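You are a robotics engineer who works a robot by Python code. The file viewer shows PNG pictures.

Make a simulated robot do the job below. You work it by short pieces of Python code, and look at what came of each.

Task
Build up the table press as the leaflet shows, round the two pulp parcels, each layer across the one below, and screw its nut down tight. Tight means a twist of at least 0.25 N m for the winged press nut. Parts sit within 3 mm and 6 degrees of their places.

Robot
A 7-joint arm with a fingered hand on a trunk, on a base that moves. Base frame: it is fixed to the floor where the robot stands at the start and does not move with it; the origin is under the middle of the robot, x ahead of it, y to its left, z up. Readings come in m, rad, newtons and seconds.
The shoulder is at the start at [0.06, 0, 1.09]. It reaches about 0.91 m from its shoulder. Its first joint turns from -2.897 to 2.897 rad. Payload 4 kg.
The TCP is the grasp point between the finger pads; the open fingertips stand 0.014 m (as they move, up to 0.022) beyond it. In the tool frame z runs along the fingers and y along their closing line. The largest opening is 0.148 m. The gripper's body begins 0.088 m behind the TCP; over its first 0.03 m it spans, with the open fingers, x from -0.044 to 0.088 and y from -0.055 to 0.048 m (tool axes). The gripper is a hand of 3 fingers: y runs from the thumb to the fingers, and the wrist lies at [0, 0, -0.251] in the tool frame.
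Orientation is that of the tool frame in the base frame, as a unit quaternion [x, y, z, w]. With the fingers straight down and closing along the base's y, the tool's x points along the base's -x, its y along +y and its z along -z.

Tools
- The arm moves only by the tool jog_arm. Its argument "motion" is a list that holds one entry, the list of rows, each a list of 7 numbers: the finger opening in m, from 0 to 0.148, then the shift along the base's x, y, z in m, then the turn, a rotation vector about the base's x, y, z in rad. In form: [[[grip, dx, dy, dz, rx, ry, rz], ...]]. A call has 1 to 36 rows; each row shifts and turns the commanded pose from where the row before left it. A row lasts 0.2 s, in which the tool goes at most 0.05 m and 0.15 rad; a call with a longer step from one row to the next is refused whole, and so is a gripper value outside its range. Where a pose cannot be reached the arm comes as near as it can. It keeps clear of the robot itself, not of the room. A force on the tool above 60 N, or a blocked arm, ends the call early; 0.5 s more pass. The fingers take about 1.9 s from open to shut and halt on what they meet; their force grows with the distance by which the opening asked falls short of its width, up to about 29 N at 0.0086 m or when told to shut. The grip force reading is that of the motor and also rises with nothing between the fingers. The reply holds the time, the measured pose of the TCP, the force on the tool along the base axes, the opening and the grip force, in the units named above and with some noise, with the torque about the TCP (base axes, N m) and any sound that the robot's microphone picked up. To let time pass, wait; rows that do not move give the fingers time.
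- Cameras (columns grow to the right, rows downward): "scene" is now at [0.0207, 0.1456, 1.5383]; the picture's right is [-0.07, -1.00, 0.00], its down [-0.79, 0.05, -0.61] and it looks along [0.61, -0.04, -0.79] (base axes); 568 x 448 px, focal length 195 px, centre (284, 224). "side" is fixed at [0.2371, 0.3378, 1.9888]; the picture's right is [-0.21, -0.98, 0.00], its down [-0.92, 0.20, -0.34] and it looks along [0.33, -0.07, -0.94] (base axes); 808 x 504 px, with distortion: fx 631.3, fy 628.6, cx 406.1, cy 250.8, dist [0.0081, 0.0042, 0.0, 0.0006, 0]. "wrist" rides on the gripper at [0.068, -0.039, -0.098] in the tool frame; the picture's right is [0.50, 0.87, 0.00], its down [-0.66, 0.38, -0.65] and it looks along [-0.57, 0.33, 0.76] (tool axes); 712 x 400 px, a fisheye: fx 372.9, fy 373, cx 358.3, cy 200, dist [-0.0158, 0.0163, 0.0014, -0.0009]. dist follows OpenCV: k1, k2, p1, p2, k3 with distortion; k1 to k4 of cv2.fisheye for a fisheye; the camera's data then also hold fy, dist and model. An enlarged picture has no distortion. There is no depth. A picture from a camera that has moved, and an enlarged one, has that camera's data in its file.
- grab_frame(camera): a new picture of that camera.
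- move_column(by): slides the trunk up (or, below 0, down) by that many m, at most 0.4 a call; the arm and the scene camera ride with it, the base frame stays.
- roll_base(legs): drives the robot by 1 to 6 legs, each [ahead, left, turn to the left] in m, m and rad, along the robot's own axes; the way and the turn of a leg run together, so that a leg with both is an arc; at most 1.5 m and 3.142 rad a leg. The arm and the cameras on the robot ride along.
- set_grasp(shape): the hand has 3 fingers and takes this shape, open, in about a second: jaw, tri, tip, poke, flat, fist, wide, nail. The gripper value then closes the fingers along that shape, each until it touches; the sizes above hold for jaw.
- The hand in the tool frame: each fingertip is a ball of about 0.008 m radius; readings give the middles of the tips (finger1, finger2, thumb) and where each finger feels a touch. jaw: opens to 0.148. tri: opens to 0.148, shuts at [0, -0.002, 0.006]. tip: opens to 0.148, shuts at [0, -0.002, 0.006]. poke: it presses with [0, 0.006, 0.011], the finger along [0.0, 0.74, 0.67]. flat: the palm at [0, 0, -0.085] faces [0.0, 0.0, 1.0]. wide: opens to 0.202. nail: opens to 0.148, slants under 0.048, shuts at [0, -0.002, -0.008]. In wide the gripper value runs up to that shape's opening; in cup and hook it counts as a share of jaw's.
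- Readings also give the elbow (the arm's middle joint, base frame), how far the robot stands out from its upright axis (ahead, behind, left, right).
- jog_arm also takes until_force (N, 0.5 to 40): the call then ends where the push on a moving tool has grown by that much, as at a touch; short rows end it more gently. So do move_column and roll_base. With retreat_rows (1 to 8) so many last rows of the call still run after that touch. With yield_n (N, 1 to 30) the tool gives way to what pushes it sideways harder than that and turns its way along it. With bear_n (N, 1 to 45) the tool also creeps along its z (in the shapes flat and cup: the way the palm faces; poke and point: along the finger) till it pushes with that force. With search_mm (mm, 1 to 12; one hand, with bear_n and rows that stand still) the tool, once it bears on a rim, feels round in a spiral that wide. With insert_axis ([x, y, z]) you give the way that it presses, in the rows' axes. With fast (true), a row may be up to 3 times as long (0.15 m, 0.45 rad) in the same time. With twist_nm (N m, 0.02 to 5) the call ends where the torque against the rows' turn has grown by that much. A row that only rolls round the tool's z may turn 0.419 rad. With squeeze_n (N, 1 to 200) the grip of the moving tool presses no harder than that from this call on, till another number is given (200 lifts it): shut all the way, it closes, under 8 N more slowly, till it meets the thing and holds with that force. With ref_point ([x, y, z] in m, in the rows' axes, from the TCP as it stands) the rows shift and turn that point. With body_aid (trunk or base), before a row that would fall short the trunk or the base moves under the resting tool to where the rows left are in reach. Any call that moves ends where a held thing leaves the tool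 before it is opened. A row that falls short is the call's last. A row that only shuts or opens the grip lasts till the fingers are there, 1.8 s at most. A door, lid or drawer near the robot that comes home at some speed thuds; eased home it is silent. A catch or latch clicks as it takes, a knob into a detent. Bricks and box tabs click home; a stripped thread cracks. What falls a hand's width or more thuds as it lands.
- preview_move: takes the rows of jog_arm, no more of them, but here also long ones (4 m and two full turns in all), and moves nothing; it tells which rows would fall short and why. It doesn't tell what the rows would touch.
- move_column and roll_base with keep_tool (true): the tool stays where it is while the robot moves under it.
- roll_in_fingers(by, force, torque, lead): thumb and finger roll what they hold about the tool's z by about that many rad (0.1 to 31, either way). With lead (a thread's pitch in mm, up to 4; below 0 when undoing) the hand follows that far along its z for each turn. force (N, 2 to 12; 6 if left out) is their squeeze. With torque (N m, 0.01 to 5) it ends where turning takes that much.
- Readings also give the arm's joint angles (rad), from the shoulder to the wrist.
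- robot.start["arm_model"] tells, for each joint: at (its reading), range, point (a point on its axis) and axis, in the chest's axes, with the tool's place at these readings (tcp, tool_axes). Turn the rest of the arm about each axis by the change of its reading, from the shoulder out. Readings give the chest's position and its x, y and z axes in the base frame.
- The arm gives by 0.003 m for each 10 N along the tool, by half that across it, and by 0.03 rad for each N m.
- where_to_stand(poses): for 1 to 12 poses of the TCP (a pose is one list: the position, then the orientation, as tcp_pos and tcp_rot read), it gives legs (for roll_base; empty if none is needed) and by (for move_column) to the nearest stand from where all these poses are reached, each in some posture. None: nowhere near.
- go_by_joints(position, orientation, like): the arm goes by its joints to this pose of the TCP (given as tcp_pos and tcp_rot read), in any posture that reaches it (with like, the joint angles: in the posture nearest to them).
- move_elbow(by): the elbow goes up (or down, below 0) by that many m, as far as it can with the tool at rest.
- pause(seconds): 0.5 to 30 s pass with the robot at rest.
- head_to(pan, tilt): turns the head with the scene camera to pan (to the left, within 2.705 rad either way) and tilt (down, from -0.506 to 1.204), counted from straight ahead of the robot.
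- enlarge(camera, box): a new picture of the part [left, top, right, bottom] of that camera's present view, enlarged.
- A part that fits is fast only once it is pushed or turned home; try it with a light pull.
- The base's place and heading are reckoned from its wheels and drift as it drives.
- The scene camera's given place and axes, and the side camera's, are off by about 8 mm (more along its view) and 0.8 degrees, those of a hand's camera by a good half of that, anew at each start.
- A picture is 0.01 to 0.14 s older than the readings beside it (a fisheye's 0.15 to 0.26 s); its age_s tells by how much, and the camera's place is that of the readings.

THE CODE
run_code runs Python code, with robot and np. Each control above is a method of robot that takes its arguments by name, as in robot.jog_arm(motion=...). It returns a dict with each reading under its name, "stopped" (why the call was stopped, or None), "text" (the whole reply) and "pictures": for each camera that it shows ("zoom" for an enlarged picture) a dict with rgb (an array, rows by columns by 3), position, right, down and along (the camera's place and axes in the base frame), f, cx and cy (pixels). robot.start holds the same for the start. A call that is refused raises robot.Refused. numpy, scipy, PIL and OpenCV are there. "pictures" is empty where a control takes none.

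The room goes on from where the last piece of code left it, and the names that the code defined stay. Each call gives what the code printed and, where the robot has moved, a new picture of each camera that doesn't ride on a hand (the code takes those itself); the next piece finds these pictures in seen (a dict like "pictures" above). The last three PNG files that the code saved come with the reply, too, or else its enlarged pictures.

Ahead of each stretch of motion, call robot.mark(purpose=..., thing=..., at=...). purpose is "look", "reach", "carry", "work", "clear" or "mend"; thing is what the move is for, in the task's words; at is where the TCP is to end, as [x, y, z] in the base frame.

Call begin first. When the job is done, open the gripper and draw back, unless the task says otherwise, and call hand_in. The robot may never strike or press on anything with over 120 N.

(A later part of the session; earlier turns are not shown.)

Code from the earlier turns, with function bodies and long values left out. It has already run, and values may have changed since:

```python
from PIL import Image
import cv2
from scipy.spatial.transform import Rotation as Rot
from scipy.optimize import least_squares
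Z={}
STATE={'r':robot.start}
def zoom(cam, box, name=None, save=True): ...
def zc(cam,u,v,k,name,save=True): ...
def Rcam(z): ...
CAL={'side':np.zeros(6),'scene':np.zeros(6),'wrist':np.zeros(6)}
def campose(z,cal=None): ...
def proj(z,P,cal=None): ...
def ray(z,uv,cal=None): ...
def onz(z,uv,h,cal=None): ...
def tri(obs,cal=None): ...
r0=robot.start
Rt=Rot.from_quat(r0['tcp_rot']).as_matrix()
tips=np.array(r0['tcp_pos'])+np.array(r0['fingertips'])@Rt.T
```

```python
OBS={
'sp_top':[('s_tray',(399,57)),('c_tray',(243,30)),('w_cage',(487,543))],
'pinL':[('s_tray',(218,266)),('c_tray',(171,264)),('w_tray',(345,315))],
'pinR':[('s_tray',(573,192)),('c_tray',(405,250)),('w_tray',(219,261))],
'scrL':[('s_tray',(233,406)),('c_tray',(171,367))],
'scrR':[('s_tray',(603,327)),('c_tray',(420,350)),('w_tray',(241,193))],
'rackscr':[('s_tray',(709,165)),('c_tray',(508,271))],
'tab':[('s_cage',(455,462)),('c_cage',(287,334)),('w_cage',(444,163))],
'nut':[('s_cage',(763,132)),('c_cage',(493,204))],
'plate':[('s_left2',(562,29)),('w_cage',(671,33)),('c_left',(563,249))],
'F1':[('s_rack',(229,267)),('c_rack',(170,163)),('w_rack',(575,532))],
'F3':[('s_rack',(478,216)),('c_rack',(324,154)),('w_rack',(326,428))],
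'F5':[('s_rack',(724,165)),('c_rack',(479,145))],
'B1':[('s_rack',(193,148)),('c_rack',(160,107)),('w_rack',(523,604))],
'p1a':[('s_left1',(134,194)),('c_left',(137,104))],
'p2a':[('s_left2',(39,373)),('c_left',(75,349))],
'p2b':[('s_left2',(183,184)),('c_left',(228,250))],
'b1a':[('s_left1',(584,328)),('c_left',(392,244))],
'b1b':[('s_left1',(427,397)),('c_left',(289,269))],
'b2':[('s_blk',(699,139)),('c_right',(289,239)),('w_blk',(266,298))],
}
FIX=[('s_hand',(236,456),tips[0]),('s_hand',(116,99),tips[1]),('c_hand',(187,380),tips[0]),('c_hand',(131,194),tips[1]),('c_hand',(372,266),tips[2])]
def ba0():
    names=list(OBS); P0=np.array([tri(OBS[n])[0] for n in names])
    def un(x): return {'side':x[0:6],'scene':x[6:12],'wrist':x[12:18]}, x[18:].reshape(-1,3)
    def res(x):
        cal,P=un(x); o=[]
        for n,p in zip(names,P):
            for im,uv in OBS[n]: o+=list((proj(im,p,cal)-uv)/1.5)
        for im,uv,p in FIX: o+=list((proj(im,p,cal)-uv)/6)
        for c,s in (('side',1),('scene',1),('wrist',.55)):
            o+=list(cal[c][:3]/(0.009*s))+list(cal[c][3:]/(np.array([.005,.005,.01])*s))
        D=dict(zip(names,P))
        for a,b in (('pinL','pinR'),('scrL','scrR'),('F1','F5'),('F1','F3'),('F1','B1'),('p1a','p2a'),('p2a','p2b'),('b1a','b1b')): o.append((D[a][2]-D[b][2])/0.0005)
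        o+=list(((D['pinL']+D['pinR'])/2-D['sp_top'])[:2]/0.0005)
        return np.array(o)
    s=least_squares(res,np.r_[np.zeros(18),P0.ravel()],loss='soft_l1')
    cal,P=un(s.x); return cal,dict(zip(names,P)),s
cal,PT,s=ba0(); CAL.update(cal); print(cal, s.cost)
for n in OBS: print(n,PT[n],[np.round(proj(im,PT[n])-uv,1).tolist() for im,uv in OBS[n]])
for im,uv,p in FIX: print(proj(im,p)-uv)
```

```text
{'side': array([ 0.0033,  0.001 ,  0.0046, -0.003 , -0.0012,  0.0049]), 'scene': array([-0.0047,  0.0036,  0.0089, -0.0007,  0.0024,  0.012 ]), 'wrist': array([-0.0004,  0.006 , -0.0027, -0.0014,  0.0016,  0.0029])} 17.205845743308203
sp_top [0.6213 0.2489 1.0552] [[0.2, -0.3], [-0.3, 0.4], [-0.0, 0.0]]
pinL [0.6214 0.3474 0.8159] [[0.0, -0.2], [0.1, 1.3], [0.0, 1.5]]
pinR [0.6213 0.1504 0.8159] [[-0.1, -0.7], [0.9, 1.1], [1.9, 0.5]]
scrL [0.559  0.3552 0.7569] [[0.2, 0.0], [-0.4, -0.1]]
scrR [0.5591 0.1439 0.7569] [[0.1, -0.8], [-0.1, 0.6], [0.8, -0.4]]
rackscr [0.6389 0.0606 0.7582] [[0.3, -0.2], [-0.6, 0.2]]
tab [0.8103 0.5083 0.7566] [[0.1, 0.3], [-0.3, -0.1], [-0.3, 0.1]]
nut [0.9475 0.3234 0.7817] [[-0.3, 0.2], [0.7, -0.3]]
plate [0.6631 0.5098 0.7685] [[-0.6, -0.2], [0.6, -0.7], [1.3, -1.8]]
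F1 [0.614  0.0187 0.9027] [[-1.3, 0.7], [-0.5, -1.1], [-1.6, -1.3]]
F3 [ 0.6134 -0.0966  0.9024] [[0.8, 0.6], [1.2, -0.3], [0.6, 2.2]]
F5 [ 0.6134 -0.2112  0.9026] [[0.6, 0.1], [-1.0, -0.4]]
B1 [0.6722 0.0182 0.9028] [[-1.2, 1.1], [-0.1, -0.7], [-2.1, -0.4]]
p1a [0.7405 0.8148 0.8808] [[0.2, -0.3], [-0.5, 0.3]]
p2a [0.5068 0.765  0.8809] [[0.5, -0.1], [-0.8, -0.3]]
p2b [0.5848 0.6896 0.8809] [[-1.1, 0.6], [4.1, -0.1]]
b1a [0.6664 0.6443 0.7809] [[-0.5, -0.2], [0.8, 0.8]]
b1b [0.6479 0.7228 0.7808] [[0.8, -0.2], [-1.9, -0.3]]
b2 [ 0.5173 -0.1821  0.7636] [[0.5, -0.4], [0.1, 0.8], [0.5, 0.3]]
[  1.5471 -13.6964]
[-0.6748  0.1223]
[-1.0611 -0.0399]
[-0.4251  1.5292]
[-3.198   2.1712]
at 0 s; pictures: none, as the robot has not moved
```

```python
# cage top ring corners
cg={'postnear':[('s_cage',(404,335)),('c_cage',(249,226))],'postfar':[('s_cage',(364,35)),('c_cage',(285,110))],
'vL':[('s_cage',(217,164)),('c_cage',(187,150))],'vL2':[('s_cage',(224,254)),('c_cage',(174,183))]}
for k,o in cg.items(): print(k,*tri(o))
h=0.875
for uv in [(217,164),(224,254),(297,319),(498,287),(549,202),(537,110),(465,48),(269,81)]: print(onz('s_cage',uv,h))
print('table edge',onz('s_left2',(445,503),.752),onz('s_left2',(800,424),.752),onz('s_blk',(806,346),.752),onz('c_right',(556,338),.752))
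print('back',onz('s_cage',(0,104),.752),onz('s_cage',(590,2),.752))
for uv in [(540,332),(400,370),(700,385)]: print('chest',[onz('s_body',uv,zz) for zz in (0.3,0.6,0.9)])
down=lambda yaw: (Rot.from_euler('z',yaw)*Rot.from_quat([0,1,0,0]))
P=[[0.85,0.51,0.87],[0.9475,0.323,0.77],[0.67,-0.21,0.89],[0.62,0.25,1.2],[0.76,0.76,0.87],[0.53,-0.23,0.77]]
poses=[p+list(down(0).as_quat()) for p in P]
print(robot.where_to_stand(poses=poses)['text'])
for p in poses: print(p[:3],robot.where_to_stand(poses=[p])['text'])
```

```text
postnear [0.8265 0.507  0.8696] [0.0002 0.0002]
postfar [0.9922 0.5041 0.8669] [0.0001 0.0001]
vL [0.9354 0.5813 0.8693] [0.0001 0.0001]
vL2 [0.8863 0.5824 0.8711] [0.001 0.001]
[0.9318 0.5801 0.875 ]
[0.8835 0.5824 0.875 ]
[0.8426 0.5532 0.875 ]
[0.8388 0.4599 0.875 ]
[0.8777 0.4298 0.875 ]
[0.9279 0.4277 0.875 ]
[0.9691 0.4563 0.875 ]
[0.9714 0.5507 0.875 ]
table edge [0.4232 0.6108 0.752 ] [0.423  0.4206 0.752 ] [ 0.4208 -0.2007  0.752 ] [ 0.422  -0.3628  0.752 ]
back [1.0694 0.7151 0.752 ] [1.0636 0.3993 0.752 ]
chest [array([ 0.2135, -0.1721,  0.3   ]), array([ 0.2183, -0.0809,  0.6   ]), array([0.2231, 0.0103, 0.9   ])]
chest [array([ 0.2098, -0.047 ,  0.3   ]), array([0.2153, 0.022 , 0.6   ]), array([0.2207, 0.0909, 0.9   ])]
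chest [array([ 0.1438, -0.2898,  0.3   ]), array([ 0.161 , -0.1776,  0.6   ]), array([ 0.1782, -0.0654,  0.9   ])]
legs: [[0.375, 0.3, 0.0]]
by: 0.0
[0.85, 0.51, 0.87] legs: [[0.375, 0.225, 0.0]]
by: 0.0
[0.9475, 0.323, 0.77] legs: [[0.375, 0.225, 0.0]]
by: 0.0
[0.67, -0.21, 0.89] legs: [[0.15, 0.0, 0.0]]
by: 0.0
[0.62, 0.25, 1.2] legs: [[0.225, 0.075, 0.0]]
by: 0.0
[0.76, 0.76, 0.87] legs: [[0.375, 0.375, 0.0]]
by: 0.0
[0.53, -0.23, 0.77] legs: []
by: 0.0
at 0 s; pictures: scene, side
```

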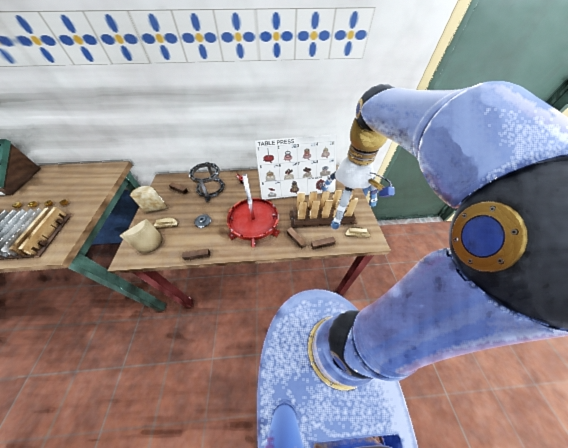

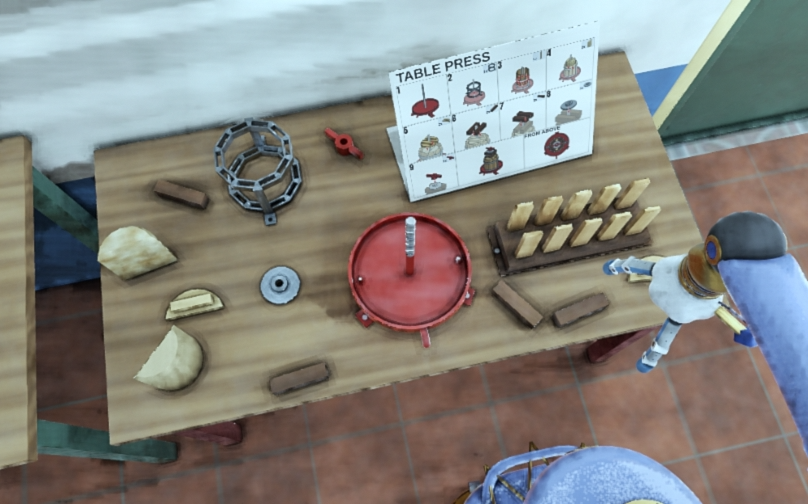

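```python
R0=Rot.from_quat([0,1,0,0])
def ori(phi_deg, lean_deg=0, lean_dir_deg=None):
    """tool y (thumb->fingers) points to azimuth phi; wrist leans by lean toward azimuth lean_dir (default phi)"""
    R=Rot.from_euler('z',phi_deg-90,degrees=True)*R0
    a=np.radians(phi_deg if lean_dir_deg is None else lean_dir_deg)
    return Rot.from_rotvec(np.radians(lean_deg)*np.array([-np.sin(a),np.cos(a),0]))*R
def show(r,full=False):
    STATE['r']=r
    R=Rot.from_quat(r['tcp_rot']).as_matrix()
    print('t',r['clock'],'stop',r['stopped'],'| tcp',np.array(r['tcp_pos']),'phi %.2f'%np.degrees(np.arctan2(R[1,1],R[0,1])),'zaxis',R[:,2],'| F',r['force'],'M',r['moment'],'gap',r['finger_gap'],'gf',r['grasp_force'])
    if full: print(r['text'])
    return r
def cur():
    r=STATE['r']; return np.array(r['tcp_pos'],float),Rot.from_quat(r['tcp_rot'])
robot.mark(purpose="reach",thing="hoop frame",at=[0.84,0.507,0.865])
r=show(robot.roll_base(legs=[[0.18,0.20,0.0]]),True)
```

```text
t 2.1 stop None | tcp [0.573  0.1445 1.1188] phi 89.77 zaxis [ 0.  0. -1.] | F [-0.7, 0.5, -0.3] M [0.02, -0.01, 0.01] gap 0.1475 gf 0.1
clock: 2.1
tcp_pos: [0.573, 0.1445, 1.1188]
tcp_rot: [0.002, 1.0, 0.0, 0.0]
force: [-0.7, 0.5, -0.3]
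moment: [0.02, -0.01, 0.01]
finger_gap: 0.1475
grasp_force: 0.1
shape: jaw
fingertips: [[0.071, 0.041, 0.0058], [-0.0712, 0.0415, 0.0065], [0.0003, -0.0829, 0.0056]]
joint angles: [-0.611, -0.08, -0.724, 1.923, -0.056, 1.279, -1.669]
elbow: [0.2514, 0.1784, 1.4308]
trunk travel left (down, up): [-0.525, 0.065]
robot x, y, heading: [0.1774, 0.1978, -0.002]
stands out: [0.475, 0.315, 0.328, 0.287]
chest position: [0.1808, 0.199, 1.0901]
chest axes: [[1.0, -0.0039, -0.0003], [0.0039, 1.0, -0.0002], [0.0003, 0.0002, 1.0]]
head pan, tilt: [-0.068, 0.918]
at 2 s; pictures: scene, side
```

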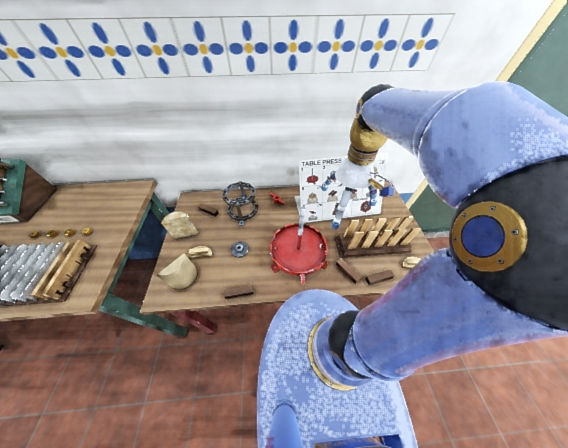

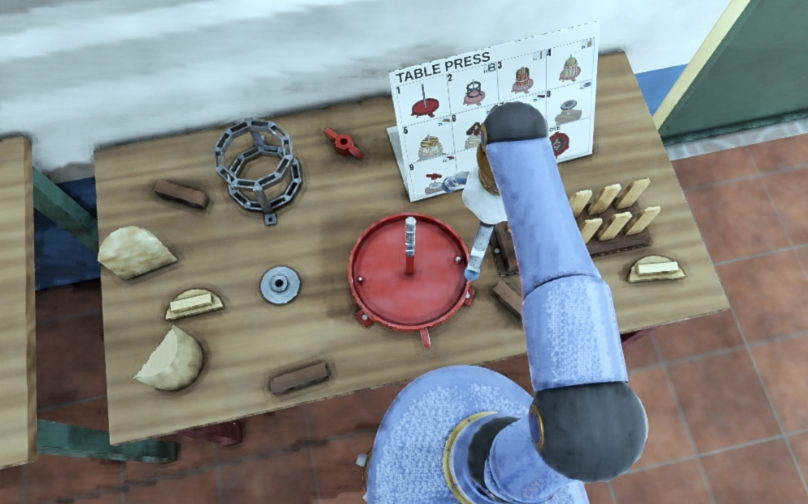

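```python
r=robot.grab_frame(camera="wrist"); Image.fromarray(r['pictures']['wrist']['rgb']).save('w1.png')
zc('scene',299,243,6,'c1_tray'); zc('scene',250,203,6,'c1_cage')
```

```text
at 2 s; pictures: w1.png, c1_tray.png, c1_cage.png
```

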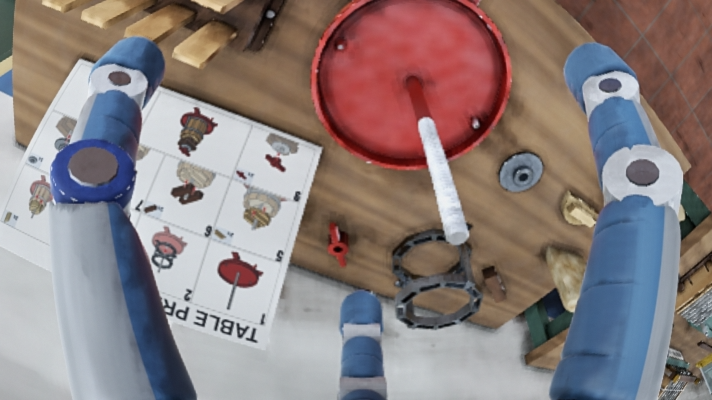

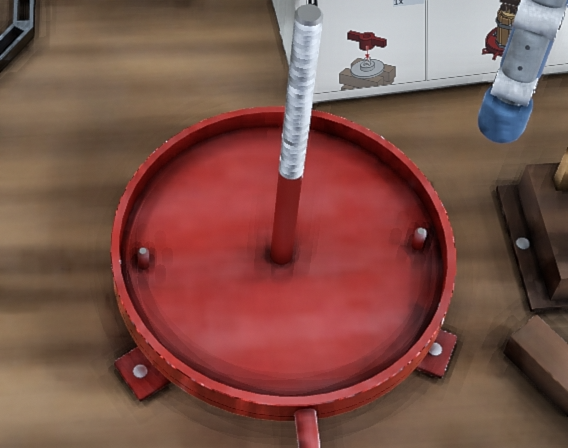

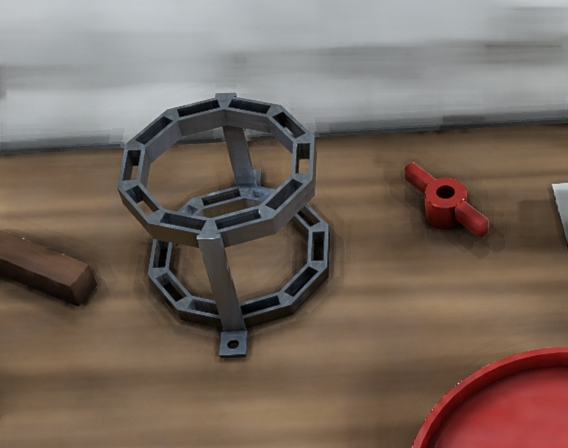

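```python
zc('wrist',415,110,2.6,'w1_tray'); zc('wrist',430,255,3.6,'w1_cage'); zc('side',652,268,6,'s_b2')
```

```text
at 2 s; pictures: w1_tray.png, w1_cage.png, s_b2.png
```

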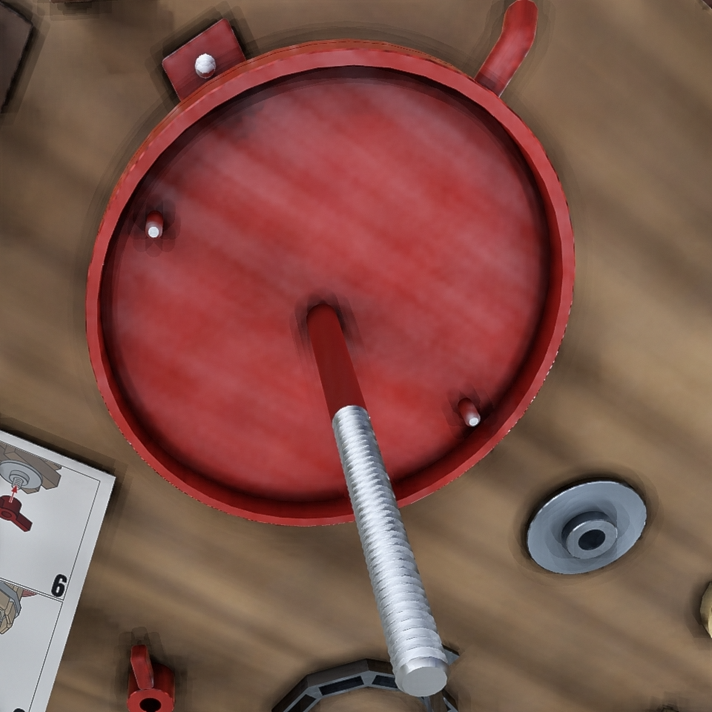

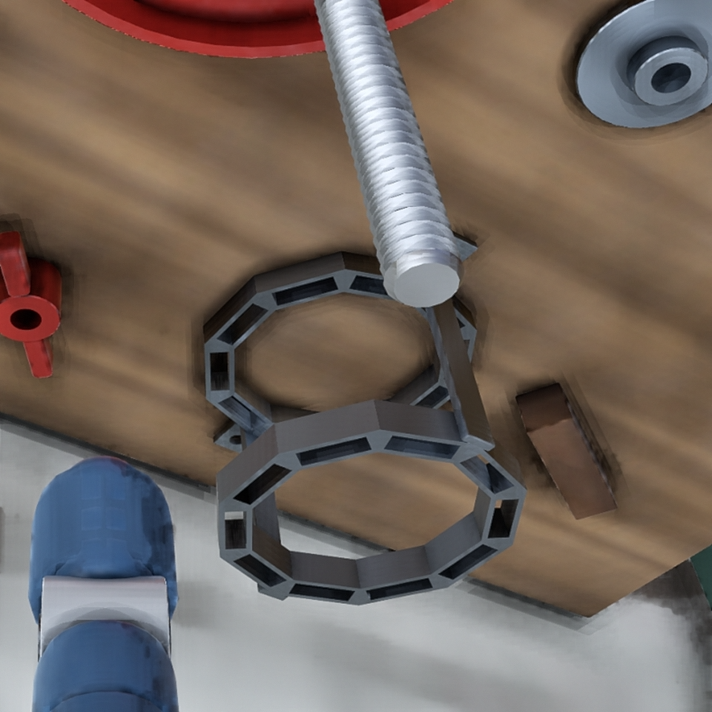

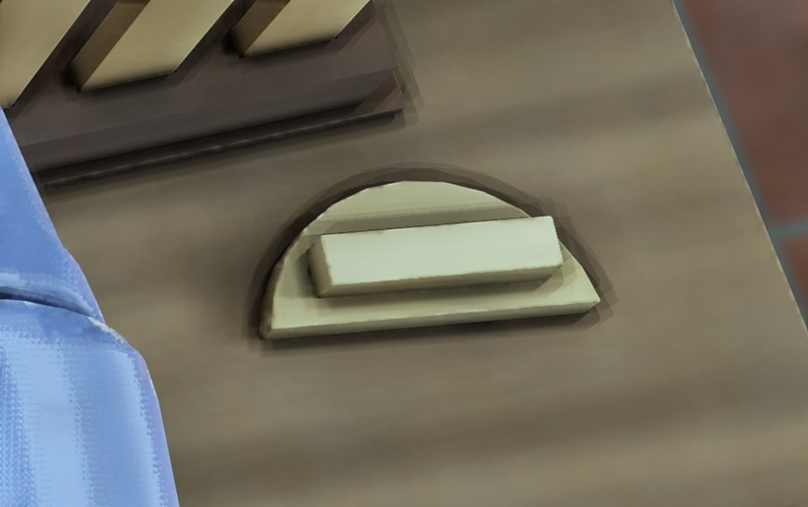

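```python
for n,z in Z.items(): z['stand']=1 if n.startswith(('c1_','w1_')) else 0
STATE['stand']=1
def zoom(cam, box, name=None, save=True):
    r=robot.enlarge(camera=cam, box=[float(b) for b in box]); z=dict(r['pictures']['zoom']); z['cam']=cam
    z['tcp']=np.array(STATE['r']['tcp_pos']); z['rot']=np.array(STATE['r']['tcp_rot']); z['stand']=STATE['stand']; z['pose']=STATE['r']['clock']
    if name:
        Z[name]=z
        if save: Image.fromarray(z['rgb']).save(name+'.png')
    return z
CAL['st0']=np.zeros(3); CAL['st1']=np.zeros(3)
PIV=np.array([0.62,0.25,0])
def campose(z,cal=None):
    cal=cal or CAL
    c=cal[z['cam']]
    if '_R' not in z: z['_R']=Rcam(z)
    R=z['_R']; t=np.array(z['position'])+R@c[3:]; R=R@Rot.from_rotvec(c[:3]).as_matrix()
    if z['cam']!='side':
        s=cal['st%d'%z['stand']]; cs,sn=np.cos(s[2]),np.sin(s[2]); S=np.array([[cs,-sn,0],[sn,cs,0],[0,0,1]])
        t=S@(t-PIV)+PIV+np.array([s[0],s[1],0]); R=S@R
    return R,t
OBS['sp_top']+= [('c1_tray',(309,14)),('w1_cage',(425,285))]
OBS['pinL']+=[('c1_tray',(143,251)),('w1_tray',(473,421))]
OBS['pinR']+=[('c1_tray',(422,232)),('w1_tray',(153,232))]
OBS['scrL']+=[('c1_tray',(140,371))]
OBS['scrR']+=[('c1_tray',(435,349)),('w1_tray',(205,66))]
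OBS['rackscr']+=[('c1_tray',(522,243))]
OBS['tab']+=[('c1_cage',(233,344))]
OBS['nut']+=[('c1_cage',(445,191)),('w1_cage',(26,319))]
OBS['plate']+=[('w1_cage',(671,78)),('w1_tray',(591,539))]
OBS['b2']+=[('s_b2',(271,329))]
OBS['postnear']=[('s_cage',(404,335)),('c_cage',(249,226)),('c1_cage',(209,235)),('w1_cage',(481,444))]
OBS['postfar']=[('s_cage',(364,35)),('c_cage',(285,110)),('c1_cage',(226,95))]
FIX=[('s_hand',(116,99),tips[1],0),('c_hand',(187,380),tips[0],0),('c_hand',(131,194),tips[1],0),('c_hand',(372,266),tips[2],0)]
def st_apply(s,p):
    cs,sn=np.cos(s[2]),np.sin(s[2]); S=np.array([[cs,-sn,0],[sn,cs,0],[0,0,1]]); return S@(p-PIV)+PIV+np.array([s[0],s[1],0])
def ba(free=('st0',),sig=None):
    names=list(OBS); P0=np.array([tri(OBS[n])[0] for n in names]); nf=len(free)
    def un(x):
        cal=dict(CAL); cal.update({'side':x[0:6],'scene':x[6:12],'wrist':x[12:18]})
        for i,f in enumerate(free): cal[f]=x[18+3*i:21+3*i]
        return cal, x[18+3*nf:].reshape(-1,3)
    ims=sorted({im for n in names for im,_ in OBS[n]})
    idx={im:[(i,uv) for i,n in enumerate(names) for m,uv in OBS[n] if m==im] for im in ims}
    def res(x):
        cal,P=un(x); o=[]
        for im in ims:
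            ii=[i for i,_ in idx[im]]; uv=np.array([u for _,u in idx[im]],float)
            o+=list(((proj(im,P[ii],cal)-uv)/1.2).ravel())
        for im,uv,p,st in FIX: o+=list((proj(im,st_apply(cal['st%d'%st],p),cal)-uv)/6)
        for c,s in (('side',1.2),('scene',1),('wrist',.55)):
            o+=list(cal[c][:3]/(0.009*s))+list(cal[c][3:]/(np.array([.005,.005,.01])*s))
        for f in free: o+=list(cal[f]/np.array([.006,.006,.01]))
        D=dict(zip(names,P))
        for a,b in (('pinL','pinR'),('scrL','scrR'),('F1','F5'),('F1','F3'),('F1','B1'),('p1a','p2a'),('p2a','p2b'),('b1a','b1b'),('postnear','postfar')): o.append((D[a][2]-D[b][2])/0.0005)
        o+=list(((D['pinL']+D['pinR'])/2-D['sp_top'])[:2]/0.0003)
        return np.array(o)
    x0=np.r_[CAL['side'],CAL['scene'],CAL['wrist'],np.concatenate([CAL[f] for f in free]),P0.ravel()]
    s=least_squares(res,x0,loss='soft_l1',x_scale=0.001)
    cal,P=un(s.x); return cal,dict(zip(names,P)),s
cal,PT,s=ba(); CAL.update(cal); print(cal, s.cost)
for n in OBS: print(n,PT[n],[np.round(proj(im,PT[n])-uv,1).tolist() for im,uv in OBS[n]])
C=np.linalg.inv(s.jac.T@s.jac); sd=np.sqrt(np.diag(C)); print(sd[:21],sd[21:24])
```

```text
{'side': array([ 0.0044,  0.0017,  0.0036, -0.0065, -0.0014, -0.0011]), 'scene': array([-0.0076,  0.0038,  0.0071, -0.0014,  0.002 ,  0.0083]), 'wrist': array([ 0.0035,  0.0024, -0.0038, -0.0003,  0.0007,  0.0012]), 'st0': array([ 0.002 , -0.0005, -0.0002]), 'st1': array([0., 0., 0.])} 32.02073265744741
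sp_top [0.6249 0.2508 1.0521] [[0.6, -0.3], [-0.7, 0.9], [-0.6, 0.2], [0.0, -0.3], [0.4, -0.1]]
pinL [0.625  0.35   0.8105] [[0.2, -0.0], [-0.3, 1.0], [0.5, 2.3], [-0.2, -0.4], [-0.2, -0.2]]
pinR [0.6249 0.1515 0.8105] [[-0.5, -0.0], [0.3, 1.2], [2.5, 1.2], [-0.9, -0.7], [-1.1, -0.7]]
scrL [0.5624 0.3578 0.7495] [[0.4, 0.1], [-0.2, 0.2], [-0.3, -0.3]]
scrR [0.5627 0.1443 0.7495] [[-0.0, -0.5], [-0.2, 1.1], [0.6, -0.1], [-0.3, -0.7], [-0.2, -0.4]]
rackscr [0.6435 0.06   0.7506] [[0.2, -0.1], [-0.5, 0.6], [0.1, -0.4]]
tab [0.8174 0.5133 0.7472] [[-0.2, 0.3], [-0.0, 0.3], [-0.2, 0.1], [0.3, -0.5]]
nut [0.9584 0.326  0.7699] [[-0.4, -0.1], [1.7, 0.7], [0.5, 0.2], [0.4, 0.6]]
plate [0.6682 0.5143 0.7594] [[-0.3, -0.1], [-0.4, -1.3], [2.0, -1.0], [0.6, 0.1], [1.0, 0.8]]
F1 [0.618  0.018  0.8978] [[-1.1, 0.6], [-0.4, -0.7], [-1.6, -1.0]]
F3 [ 0.6178 -0.0988  0.8974] [[1.2, 0.1], [1.6, 0.0], [1.3, 2.7]]
F5 [ 0.6178 -0.2143  0.8978] [[0.4, -0.1], [-0.8, 0.1]]
B1 [0.6769 0.0175 0.8979] [[-0.9, 1.0], [-0.0, -0.6], [-1.6, -0.2]]
p1a [0.7453 0.8225 0.8748] [[0.4, -0.3], [-0.9, 0.1]]
p2a [0.5093 0.7721 0.8749] [[0.5, -0.3], [-0.8, 0.1]]
p2b [0.5882 0.6958 0.875 ] [[-1.0, 0.3], [4.0, 0.1]]
b1a [0.6708 0.6502 0.7735] [[-0.5, -0.1], [0.8, 0.7]]
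b1b [0.652  0.7296 0.7734] [[0.7, -0.1], [-2.0, -0.3]]
b2 [ 0.5207 -0.1869  0.7547] [[2.2, 0.4], [1.3, 2.7], [0.7, 0.8], [-0.6, -0.7]]
postnear [0.8338 0.5121 0.8622] [[-1.0, -0.6], [0.2, -0.2], [0.9, 0.9], [0.0, -0.8]]
postfar [0.999  0.5085 0.862 ] [[0.3, 0.9], [-0.6, -1.3], [0.2, -1.9]]
[0.0025 0.0029 0.0044 0.0035 0.003  0.0085 0.0024 0.0032 0.0039 0.0027 0.0022 0.0054 0.0015 0.0032 0.0037 0.002  0.0018 0.0029 0.0019 0.002  0.0016] [0.0023 0.0017 0.0032]
at 2 s; pictures: none, as the robot has not moved
```

```python
from scipy.spatial.transform import Slerp
STATE['grip']=0.148
def plan(wps, v=0.04, w=0.135, blend=0.04, ease=2.0, start=None, nmin=1):
    """wps: list of (pos, Rot or None, grip or None). Rounded corners, eased ends. Returns rows."""
    p0,r0=start if start is not None else cur()
    P=[p0];Rs=[r0];G=[STATE['grip']]
    for wp in wps:
        P.append(np.array(wp[0],float)); Rs.append(wp[1] if len(wp)>1 and wp[1] is not None else Rs[-1]); G.append(wp[2] if len(wp)>2 and wp[2] is not None else G[-1])
    P=np.array(P); n=len(P)-1; K=200
    u=np.linspace(0,n,n*K+1); pos=np.array([np.interp(u,np.arange(n+1),P[:,k]) for k in range(3)]).T
    L=np.linalg.norm(np.diff(P,axis=0),axis=1)
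    for i in range(1,n):
        if min(L[i-1],L[i])<1e-4: continue
        b=blend[i-1] if hasattr(blend,'__len__') else blend
        a=min(b/L[i-1],0.5 if i>1 else 0.7); c=min(b/L[i],0.5 if i<n-1 else 0.7)
        A=P[i]+(P[i-1]-P[i])*a; Cc=P[i]+(P[i+1]-P[i])*c
        m=(u>=i-a)&(u<=i+c); t=np.where(u[m]<i,0.5*(u[m]-(i-a))/a,0.5+0.5*(u[m]-i)/c)[:,None]
        pos[m]=(1-t)**2*A+2*t*(1-t)*P[i]+t**2*Cc
    sl=Slerp(np.arange(n+1),Rot.concatenate(Rs)); rr=sl(u)
    g=np.interp(u,np.arange(n+1),G)
    vv=np.array(v if hasattr(v,'__len__') else [v]*n)[np.minimum(u[:-1].astype(int),n-1)]
    ds=np.linalg.norm(np.diff(pos,axis=0),axis=1)/vv; dw=(rr[1:]*rr[:-1].inv()).magnitude()/w
    s=np.r_[0,np.cumsum(np.maximum(np.maximum(ds,dw),1e-9))]; S=s[-1]
    N=max(int(np.ceil(S+min(ease,S))),nmin); e=min(ease,N/2)
    tt=np.linspace(0,N,N*50+1); vel=np.minimum(1,np.minimum(tt,N-tt)/e+1e-6) if e>0 else np.ones_like(tt)
    ss=np.r_[0,np.cumsum((vel[1:]+vel[:-1])/2)]; ss*=S/ss[-1]
    uu=np.interp(ss[::50],s,u); uu[-1]=n
    pp=np.array([np.interp(uu,u,pos[:,k]) for k in range(3)]).T; r2=sl(np.clip(uu,0,n)); gg=np.interp(uu,u,g)
    return [[float(gg[i+1])]+[float(x) for x in pp[i+1]-pp[i]]+[float(x) for x in (r2[i+1]*r2[i].inv()).as_rotvec()] for i in range(N)]
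def run(rows,full=False,**kw):
    r=None
    for i in range(0,len(rows),36):
        r=robot.jog_arm(motion=[rows[i:i+36]],**kw); STATE['grip']=rows[min(i+36,len(rows))-1][0]
        show(r,full)
        if r['stopped']: break
    return r
def prev(rows): print(len(rows),'rows;',robot.preview_move(motion=[rows[:36]])['text'])
Rg=ori(179,10)
rows=plan([([0.70,0.37,1.12],ori(140,5),0.10),([0.82,0.505,1.0],Rg,0.05),([0.842,0.512,0.905],Rg,0.05)],blend=0.08)
prev(rows)
prev(rows+plan([([0.846,0.512,0.848],Rg,0.05)],start=(np.array([0.842,0.512,0.905]),Rg)))
```

```text
17 rows; every row is in reach
fingertips at the last pose, as now bent (base frame): [[0.801, 0.442, 0.892], [0.804, 0.584, 0.892], [0.924, 0.511, 0.914]]
20 rows; every row is in reach
fingertips at the last pose, as now bent (base frame): [[0.805, 0.442, 0.835], [0.808, 0.584, 0.835], [0.928, 0.511, 0.857]]
at 2 s; pictures: scene, side
```

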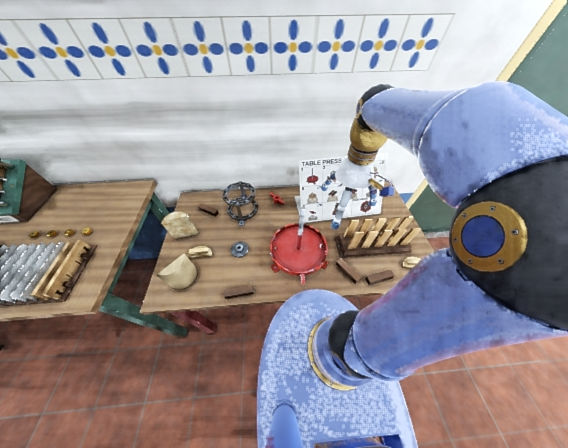

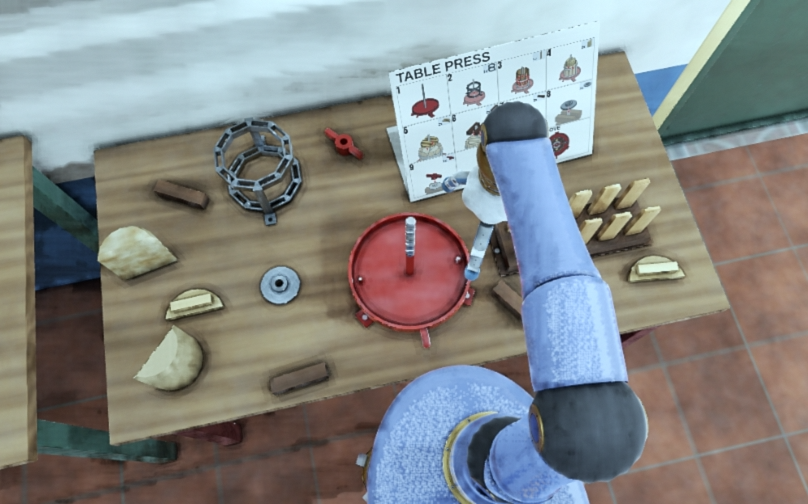

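```python
robot.mark(purpose="reach",thing="hoop frame",at=[0.846,0.512,0.853])
r=run(rows,True)
def wf(name='w.png'):
    r=robot.grab_frame(camera="wrist"); Image.fromarray(r['pictures']['wrist']['rgb']).save(name)
wf()
zc('wrist',356,130,2.4,'w2_a'); zc('wrist',380,110,5,'w2_b')
```

```text
t 6.1 stop None | tcp [0.8431 0.5132 0.9056] phi 179.11 zaxis [ 0.1746 -0.0042 -0.9846] | F [-0.3, 0.6, -0.5] M [0.01, -0.04, 0.0] gap 0.0494 gf 0.2
clock: 6.1
tcp_pos: [0.8431, 0.5132, 0.9056]
tcp_rot: [-0.699, 0.71, -0.063, 0.061]
force: [-0.3, 0.6, -0.5]
moment: [0.01, -0.04, 0.0]
finger_gap: 0.0494
grasp_force: 0.2
shape: jaw
fingertips: [[0.0273, 0.0169, 0.0056], [-0.0283, 0.017, 0.0056], [-0.0007, -0.0332, 0.0057]]
joint angles: [-0.59, 1.129, -0.208, 0.716, 0.108, 1.154, -2.651]
elbow: [0.5126, 0.3684, 1.2024]
joints allow a turn about the tool's z of: [5.934, -0.349]
trunk travel left (down, up): [-0.525, 0.065]
robot x, y, heading: [0.1771, 0.1974, -0.002]
stands out: [0.725, 0.315, 0.383, 0.287]
chest position: [0.1803, 0.1986, 1.0902]
chest axes: [[1.0, -0.0039, -0.0002], [0.0039, 1.0, -0.0002], [0.0002, 0.0002, 1.0]]
head pan, tilt: [-0.068, 0.918]
at 6 s; pictures: scene, side, w.png, w2_a.png, w2_b.png
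```

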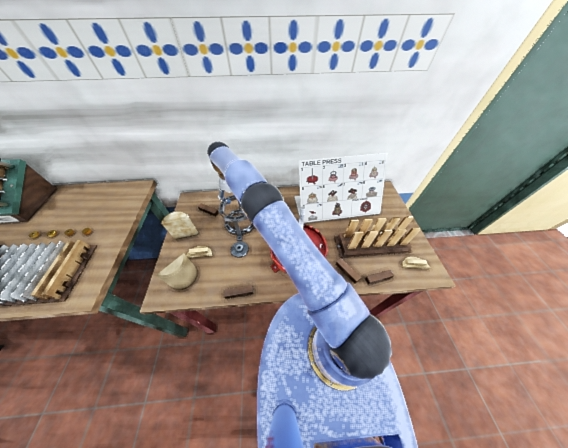

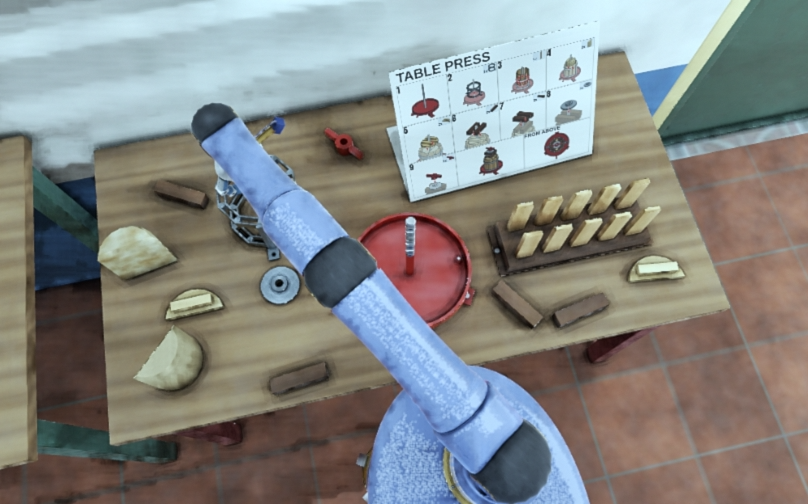

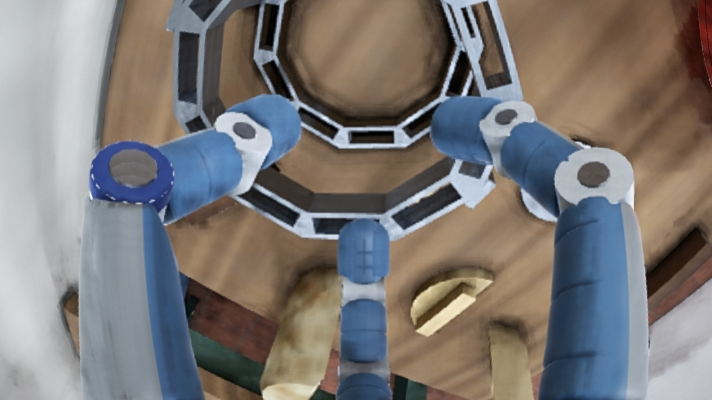

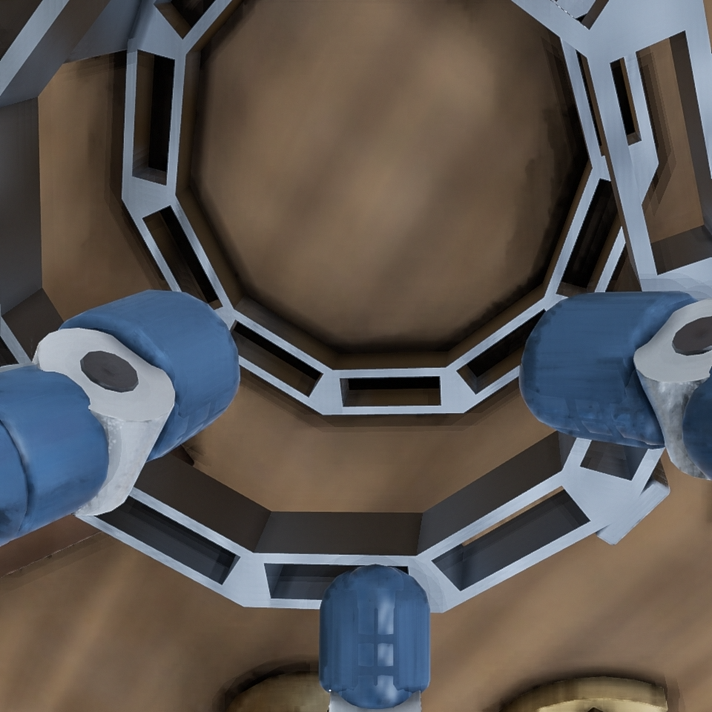

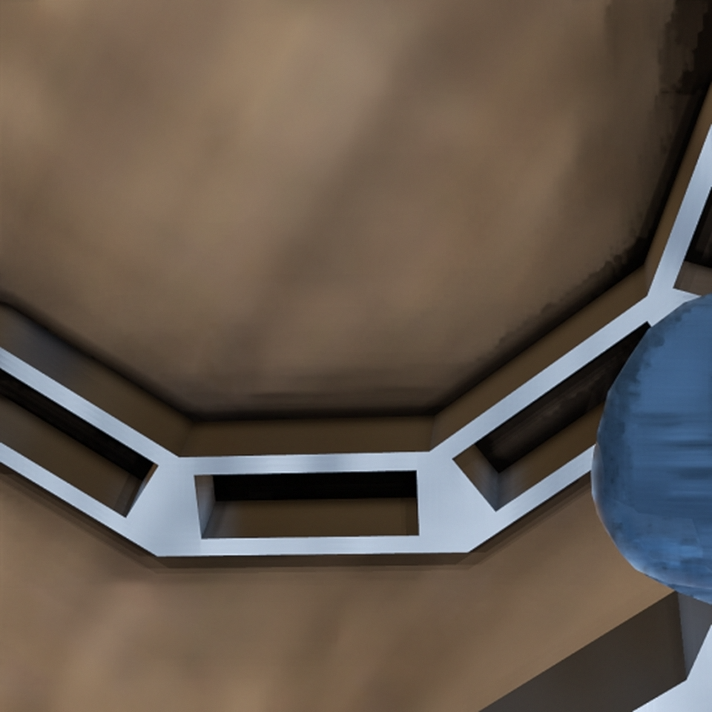

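```python
CG=dict(ain=0.057,aout=0.075,sin=0.0605,sout=0.0715,sl=0.0175,H=0.118,h1=0.016,tabr=0.0992,tabh=0.004,postr=0.0865)
c18=np.cos(np.radians(18))
def cage_pt(kind,k,g):
    a=np.radians(36*k); e=np.array([np.cos(a),np.sin(a),0]); zz=np.array([0,0,1.])
    return {'to':e*g['aout']/c18+zz*g['H'],'ti':e*g['ain']/c18+zz*g['H'],'lo':e*g['aout']/c18+zz*g['h1'],'li':e*g['ain']/c18+zz*g['h1'],'tab':e*g['tabr']+zz*g['tabh'],'post':e*g['postr']+zz*g['H']}[kind]
def slot_corners(k,g,h):
    a=np.radians(36*k+18); e=np.array([np.cos(a),np.sin(a),0]); t=np.array([-e[1],e[0],0]); zz=np.array([0,0,h])
    return np.array([e*g['sin']-t*g['sl']+zz,e*g['sin']+t*g['sl']+zz,e*g['sout']+t*g['sl']+zz,e*g['sout']-t*g['sl']+zz])
def cage_edges(g,which=('top','low')):
    E=[]
    for k in range(10):
        for w,o,i,h in (('top','to','ti',g['H']),('low','lo','li',g['h1'])):
            if w not in which: continue
            E+=[(cage_pt(o,k,g),cage_pt(o,k+1,g)),(cage_pt(i,k,g),cage_pt(i,k+1,g))]
            c=slot_corners(k,g,h); E+=[(c[j],c[(j+1)%4]) for j in range(4)]
    return np.array(E)
def place(pose,P):
    pose=np.asarray(pose,float); R=Rot.from_euler('z',pose[3]) if len(pose)==4 else Rot.from_rotvec([pose[4],pose[5],0])*Rot.from_euler('z',pose[3])
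    return np.asarray(P)@R.as_matrix().T+pose[:3]
def overlay(im,E,name,col=(255,255,0),pts=None,scale=1,crop=None):
    I=np.ascontiguousarray(Z[im]['rgb']).copy()
    if scale!=1: I=cv2.resize(I,None,fx=scale,fy=scale,interpolation=cv2.INTER_CUBIC)
    R,t=campose(Z[im])
    for e in E:
        e=np.asarray(e)
        if ((e-t)@R[:,2]).min()<0.01: continue
        q=((proj(im,e)*scale-0.5)*16).round().astype(np.int32); cv2.polylines(I,[q],False,col,1,cv2.LINE_AA,4)
    if pts is not None:
        for q in proj(im,np.atleast_2d(pts))*scale-0.5: cv2.circle(I,tuple((q*16).round().astype(int).tolist()),48,(255,0,255),1,cv2.LINE_AA,4)
    if crop is not None: I=I[int(crop[1]*scale):int(crop[3]*scale),int(crop[0]*scale):int(crop[2]*scale)]
    Image.fromarray(I).save(name)
CO=[('w2_a','to',4,(442,612)),('w2_a','to',3,(244,606)),('w2_a','ti',4,(416,556)),('w2_a','ti',3,(254,553)),('w2_a','ti',5,(561,470)),
('w2_a','lo',4,(463,412)),('w2_a','lo',3,(322,414)),('w2_a','lo',1,(122,201)),('w2_a','li',4,(447,367)),('w2_a','li',3,(334,369)),('w2_a','li',2,(232,309)),('w2_a','li',1,(175,198)),('w2_a','li',5,(547,296)),('w2_a','li',6,(593,170)),
('s_cage','to',2,(217,164)),('s_cage','to',3,(224,254)),('s_cage','to',4,(297,319)),('s_cage','to',6,(498,287)),('s_cage','to',7,(549,202)),('s_cage','to',8,(537,110)),('s_cage','to',9,(465,48)),('s_cage','to',1,(269,81)),('s_cage','tab',5,(455,462)),('s_cage','post',5,(404,337)),('s_cage','post',0,(364,33)),
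('c1_cage','tab',5,(233,344)),('c1_cage','post',5,(209,236)),('c1_cage','post',0,(226,94)),('c1_cage','to',2,(123,145)),('c1_cage','to',3,(117,187)),('c1_cage','to',8,(316,140)),('c1_cage','to',9,(279,106)),
('w1_cage','to',2,(446,589)),('w1_cage','to',1,(360,605)),('w1_cage','to',9,(219,553)),('w1_cage','to',4,(527,488))]
def fitc():
    keys=['ain','aout','H','h1','postr']
    def res(x):
        g=dict(CG); g.update(zip(keys,x[4:]))
        return np.concatenate([proj(im,place(x[:4],cage_pt(kd,k,g)))-uv for im,kd,k,uv in CO])
    s=least_squares(res,np.r_[0.916,0.51,0.744,-0.02,[CG[k] for k in keys]],loss='soft_l1',f_scale=2,x_scale=0.001)
    return s
s=fitc(); print(s.x); 
for c,e in zip(CO,s.fun.reshape(-1,2)): print(c[:3],e.round(1))
```

```text
[ 0.8656  0.4927  0.8488 -0.005   0.0435  0.0559  0.0565 -0.0202  0.0744]
('w2_a', 'to', 4) [0.7 1.7]
('w2_a', 'to', 3) [-2.1  3.2]
('w2_a', 'ti', 4) [-1.   0.4]
('w2_a', 'ti', 3) [-3.3  1.8]
('w2_a', 'ti', 5) [ 0.9 -1.8]
('w2_a', 'lo', 4) [ 0.7 -0.5]
('w2_a', 'lo', 3) [0.6 0.8]
('w2_a', 'lo', 1) [-4.  -1.8]
('w2_a', 'li', 4) [-1.5 -1. ]
('w2_a', 'li', 3) [-2.2  0.9]
('w2_a', 'li', 2) [-0.6  0.3]
('w2_a', 'li', 1) [-3.7 -2.9]
('w2_a', 'li', 5) [-3.1 -2.1]
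('w2_a', 'li', 6) [-1.7 -7.6]
('s_cage', 'to', 2) [71.7 48.6]
('s_cage', 'to', 3) [74.  27.9]
('s_cage', 'to', 4) [55.8 11.1]
('s_cage', 'to', 6) [ 6.4 14.1]
('s_cage', 'to', 7) [-7.7 33.8]
('s_cage', 'to', 8) [-7.4 57.4]
('s_cage', 'to', 9) [ 9.9 73.5]
('s_cage', 'to', 1) [58.2 67.9]
('s_cage', 'tab', 5) [12.5  1.6]
('s_cage', 'post', 5) [32.8 31.3]
('s_cage', 'post', 0) [29.7 52.9]
('c1_cage', 'tab', 5) [ -0.8 -33.9]
('c1_cage', 'post', 5) [12.3  1.5]
('c1_cage', 'post', 0) [6.9 5.2]
('c1_cage', 'to', 2) [32.2  7.1]
('c1_cage', 'to', 3) [33.5 -1. ]
('c1_cage', 'to', 8) [-14.    4.4]
('c1_cage', 'to', 9) [-3.6 13.9]
('w1_cage', 'to', 2) [43.4  4. ]
('w1_cage', 'to', 1) [56.   3.5]
('w1_cage', 'to', 9) [84.6 17.7]
('w1_cage', 'to', 4) [26.7 26.5]
at 6 s; pictures: none, as the robot has not moved
```

```python
CK=['ain','aout','H','h1','postr','tabr']
CPOSE=np.array([0.916,0.51,0.744,-0.02])
def ba2(loss='linear'):
    names=list(OBS); P0=np.array([PT[n] if n in PT else tri(OBS[n])[0] for n in names])
    def un(x):
        cal=dict(CAL); cal.update({'side':x[0:6],'scene':x[6:12],'wrist':x[12:18],'st0':x[18:21]})
        g=dict(CG); g.update(zip(CK,x[25:31]))
        return cal,x[21:25],g,x[31:].reshape(-1,3)
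    ims=sorted({im for n in names for im,_ in OBS[n]})
    idx={im:[(i,uv) for i,n in enumerate(names) for m,uv in OBS[n] if m==im] for im in ims}
    def res(x):
        cal,cp,g,P=un(x); o=[]
        for im in sorted({c[0] for c in CO}):
            cc=[c for c in CO if c[0]==im]
            o+=list(((proj(im,place(cp,np.array([cage_pt(c[1],c[2],g) for c in cc])),cal)-np.array([c[3] for c in cc]))/1.3).ravel())
        for im in ims:
            ii=[i for i,_ in idx[im]]; uv=np.array([u for _,u in idx[im]],float)
            o+=list(((proj(im,P[ii],cal)-uv)/1.2).ravel())
        for im,uv,p,st in FIX: o+=list((proj(im,st_apply(cal['st%d'%st],p),cal)-uv)/6)
        for c,s in (('side',1.2),('scene',1),('wrist',.55)):
            o+=list(cal[c][:3]/(0.009*s))+list(cal[c][3:]/(np.array([.005,.005,.01])*s))
        o+=list(cal['st0']/np.array([.006,.006,.01]))
        D=dict(zip(names,P))
        for a,b in (('pinL','pinR'),('scrL','scrR'),('F1','F5'),('F1','F3'),('F1','B1'),('p1a','p2a'),('p2a','p2b'),('b1a','b1b')): o.append((D[a][2]-D[b][2])/0.0005)
        o+=list(((D['pinL']+D['pinR'])/2-D['sp_top'])[:2]/0.0003)
        o.append((np.linalg.norm(D['pinL']-D['pinR'])/2-g['tabr'])/0.0003)
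        return np.array(o)
    x0=np.r_[CAL['side'],CAL['scene'],CAL['wrist'],CAL['st0'],CPOSE,[CG[k] for k in CK],P0.ravel()]
    s=least_squares(res,x0,loss=loss,x_scale=0.001,max_nfev=40)
    cal,cp,g,P=un(s.x); return cal,cp,g,dict(zip(names,P)),s
for k in ('postnear','postfar','tab'): OBS.pop(k,None)
cal,cp,g,P_,s=ba2(); print(cal,cp,g,s.cost)
for c in CO: print(c[:3],(proj(c[0],place(cp,cage_pt(c[1],c[2],g)),cal)-c[3]).round(1),end='; ')
print(); print(P_)
```

```text
{'side': array([-0.0044,  0.0055, -0.024 ,  0.0055,  0.0014,  0.0316]), 'scene': array([-0.0155, -0.001 , -0.0155,  0.0167,  0.0067,  0.0144]), 'wrist': array([ 0.0109,  0.0212, -0.025 , -0.0023, -0.0073, -0.0125]), 'st0': array([0.0154, 0.0042, 0.0003]), 'st1': array([0., 0., 0.])} [0.8725 0.4928 0.7655 0.0057] {'ain': np.float64(0.05716063677002562), 'aout': np.float64(0.07338660736123795), 'sin': 0.0605, 'sout': 0.0715, 'sl': 0.0175, 'H': np.float64(0.11184595579480913), 'h1': np.float64(0.010120498719276783), 'tabr': np.float64(0.09549897995571005), 'tabh': 0.004, 'postr': np.float64(0.07905099055967668)} 227.70320360078185
('w2_a', 'to', 4) [0.7 1.5]; ('w2_a', 'to', 3) [-2.1  1.1]; ('w2_a', 'ti', 4) [ 0.3 -0.3]; ('w2_a', 'ti', 3) [-1.8 -0.5]; ('w2_a', 'ti', 5) [ 3. -1.]; ('w2_a', 'lo', 4) [-0.6  1.6]; ('w2_a', 'lo', 3) [0.3 1.1]; ('w2_a', 'lo', 1) [ 0.8 -3.4]; ('w2_a', 'li', 4) [-1.7  1.2]; ('w2_a', 'li', 3) [-1.6  1.5]; ('w2_a', 'li', 2) [ 1.6 -0.2]; ('w2_a', 'li', 1) [ 1.2 -3.6]; ('w2_a', 'li', 5) [-3.3  2.1]; ('w2_a', 'li', 6) [-0.7 -0.9]; ('s_cage', 'to', 2) [-0.9 -0.6]; ('s_cage', 'to', 3) [2.3 1.4]; ('s_cage', 'to', 4) [0.7 1.8]; ('s_cage', 'to', 6) [ 1.6 -1.1]; ('s_cage', 'to', 7) [ 0.7 -1.7]; ('s_cage', 'to', 8) [-1.6 -0.1]; ('s_cage', 'to', 9) [-0.8  0.3]; ('s_cage', 'to', 1) [-0.2 -0.4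]; ('s_cage', 'tab', 5) [-1.1  0.3]; ('s_cage', 'post', 5) [-0.6 -0.6]; ('s_cage', 'post', 0) [-1.3  0.8]; ('c1_cage', 'tab', 5) [0.7 0.1]; ('c1_cage', 'post', 5) [1.8 2.3]; ('c1_cage', 'post', 0) [-0.5 -0.5]; ('c1_cage', 'to', 2) [ 3.3 -0.7]; ('c1_cage', 'to', 3) [1.9 1.2]; ('c1_cage', 'to', 8) [-1.6 -2.8]; ('c1_cage', 'to', 9) [ 1.7 -0.7]; ('w1_cage', 'to', 2) [ 2.7 -4. ]; ('w1_cage', 'to', 1) [ 0.5 -1.7]; ('w1_cage', 'to', 9) [3.6 2. ]; ('w1_cage', 'to', 4) [-0.3 -1.3]; 
{'sp_top': array([0.6038, 0.2397, 1.0611]), 'pinL': array([0.6007, 0.3343, 0.8273]), 'pinR': array([0.606 , 0.1434, 0.8273]), 'scrL': array([0.5394, 0.3386, 0.7715]), 'scrR': array([0.5448, 0.1341, 0.7716]), 'rackscr': array([0.6245, 0.0555, 0.7724]), 'nut': array([0.9157, 0.3172, 0.7917]), 'plate': array([0.635 , 0.4899, 0.7818]), 'F1': array([0.6032, 0.0162, 0.9126]), 'F3': array([ 0.6063, -0.0963,  0.9122]), 'F5': array([ 0.6093, -0.2074,  0.9126]), 'B1': array([0.6593, 0.0172, 0.9128]), 'p1a': array([0.7028, 0.7849, 0.8881]), 'p2a': array([0.4805, 0.733 , 0.8884]), 'p2b': array([0.5571, 0.6625, 0.8887]), 'b1a': array([0.6362, 0.6196, 0.791 ]), 'b1b': array([0.6163, 0.6945, 0.7908]), 'b2': array([ 0.5136, -0.1836,  0.7785])}
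at 6 s; pictures: none, as the robot has not moved
```

```python
print({k:v for k,v in Z['w2_a'].items() if k not in('rgb','_R')})
E=place(CPOSE,cage_edges(CG))
overlay('w2_a',E,'o1.png',pts=place(CPOSE,[cage_pt('post',5,CG)]))
overlay('s_cage',E,'o2.png',pts=place(CPOSE,[cage_pt('post',5,CG)]))
zc('side',255,170,4.2,'s2_cage')
```

```text
{'position': array([0.8626, 0.4458, 1.0095]), 'right': array([-0.8601, -0.4875, -0.1502]), 'down': array([-0.4772,  0.6646,  0.575 ]), 'along': array([-0.1806,  0.5662, -0.8042]), 'f': 792.1, 'cx': 362.2, 'cy': 525.2, 'age_s': 0.175, 'cam': 'wrist', 'tcp': array([0.8431, 0.5132, 0.9056]), 'rot': array([-0.699,  0.71 , -0.063,  0.061]), 'stand': 1, 'pose': 6.1}
at 6 s; pictures: o1.png, o2.png, s2_cage.png
```

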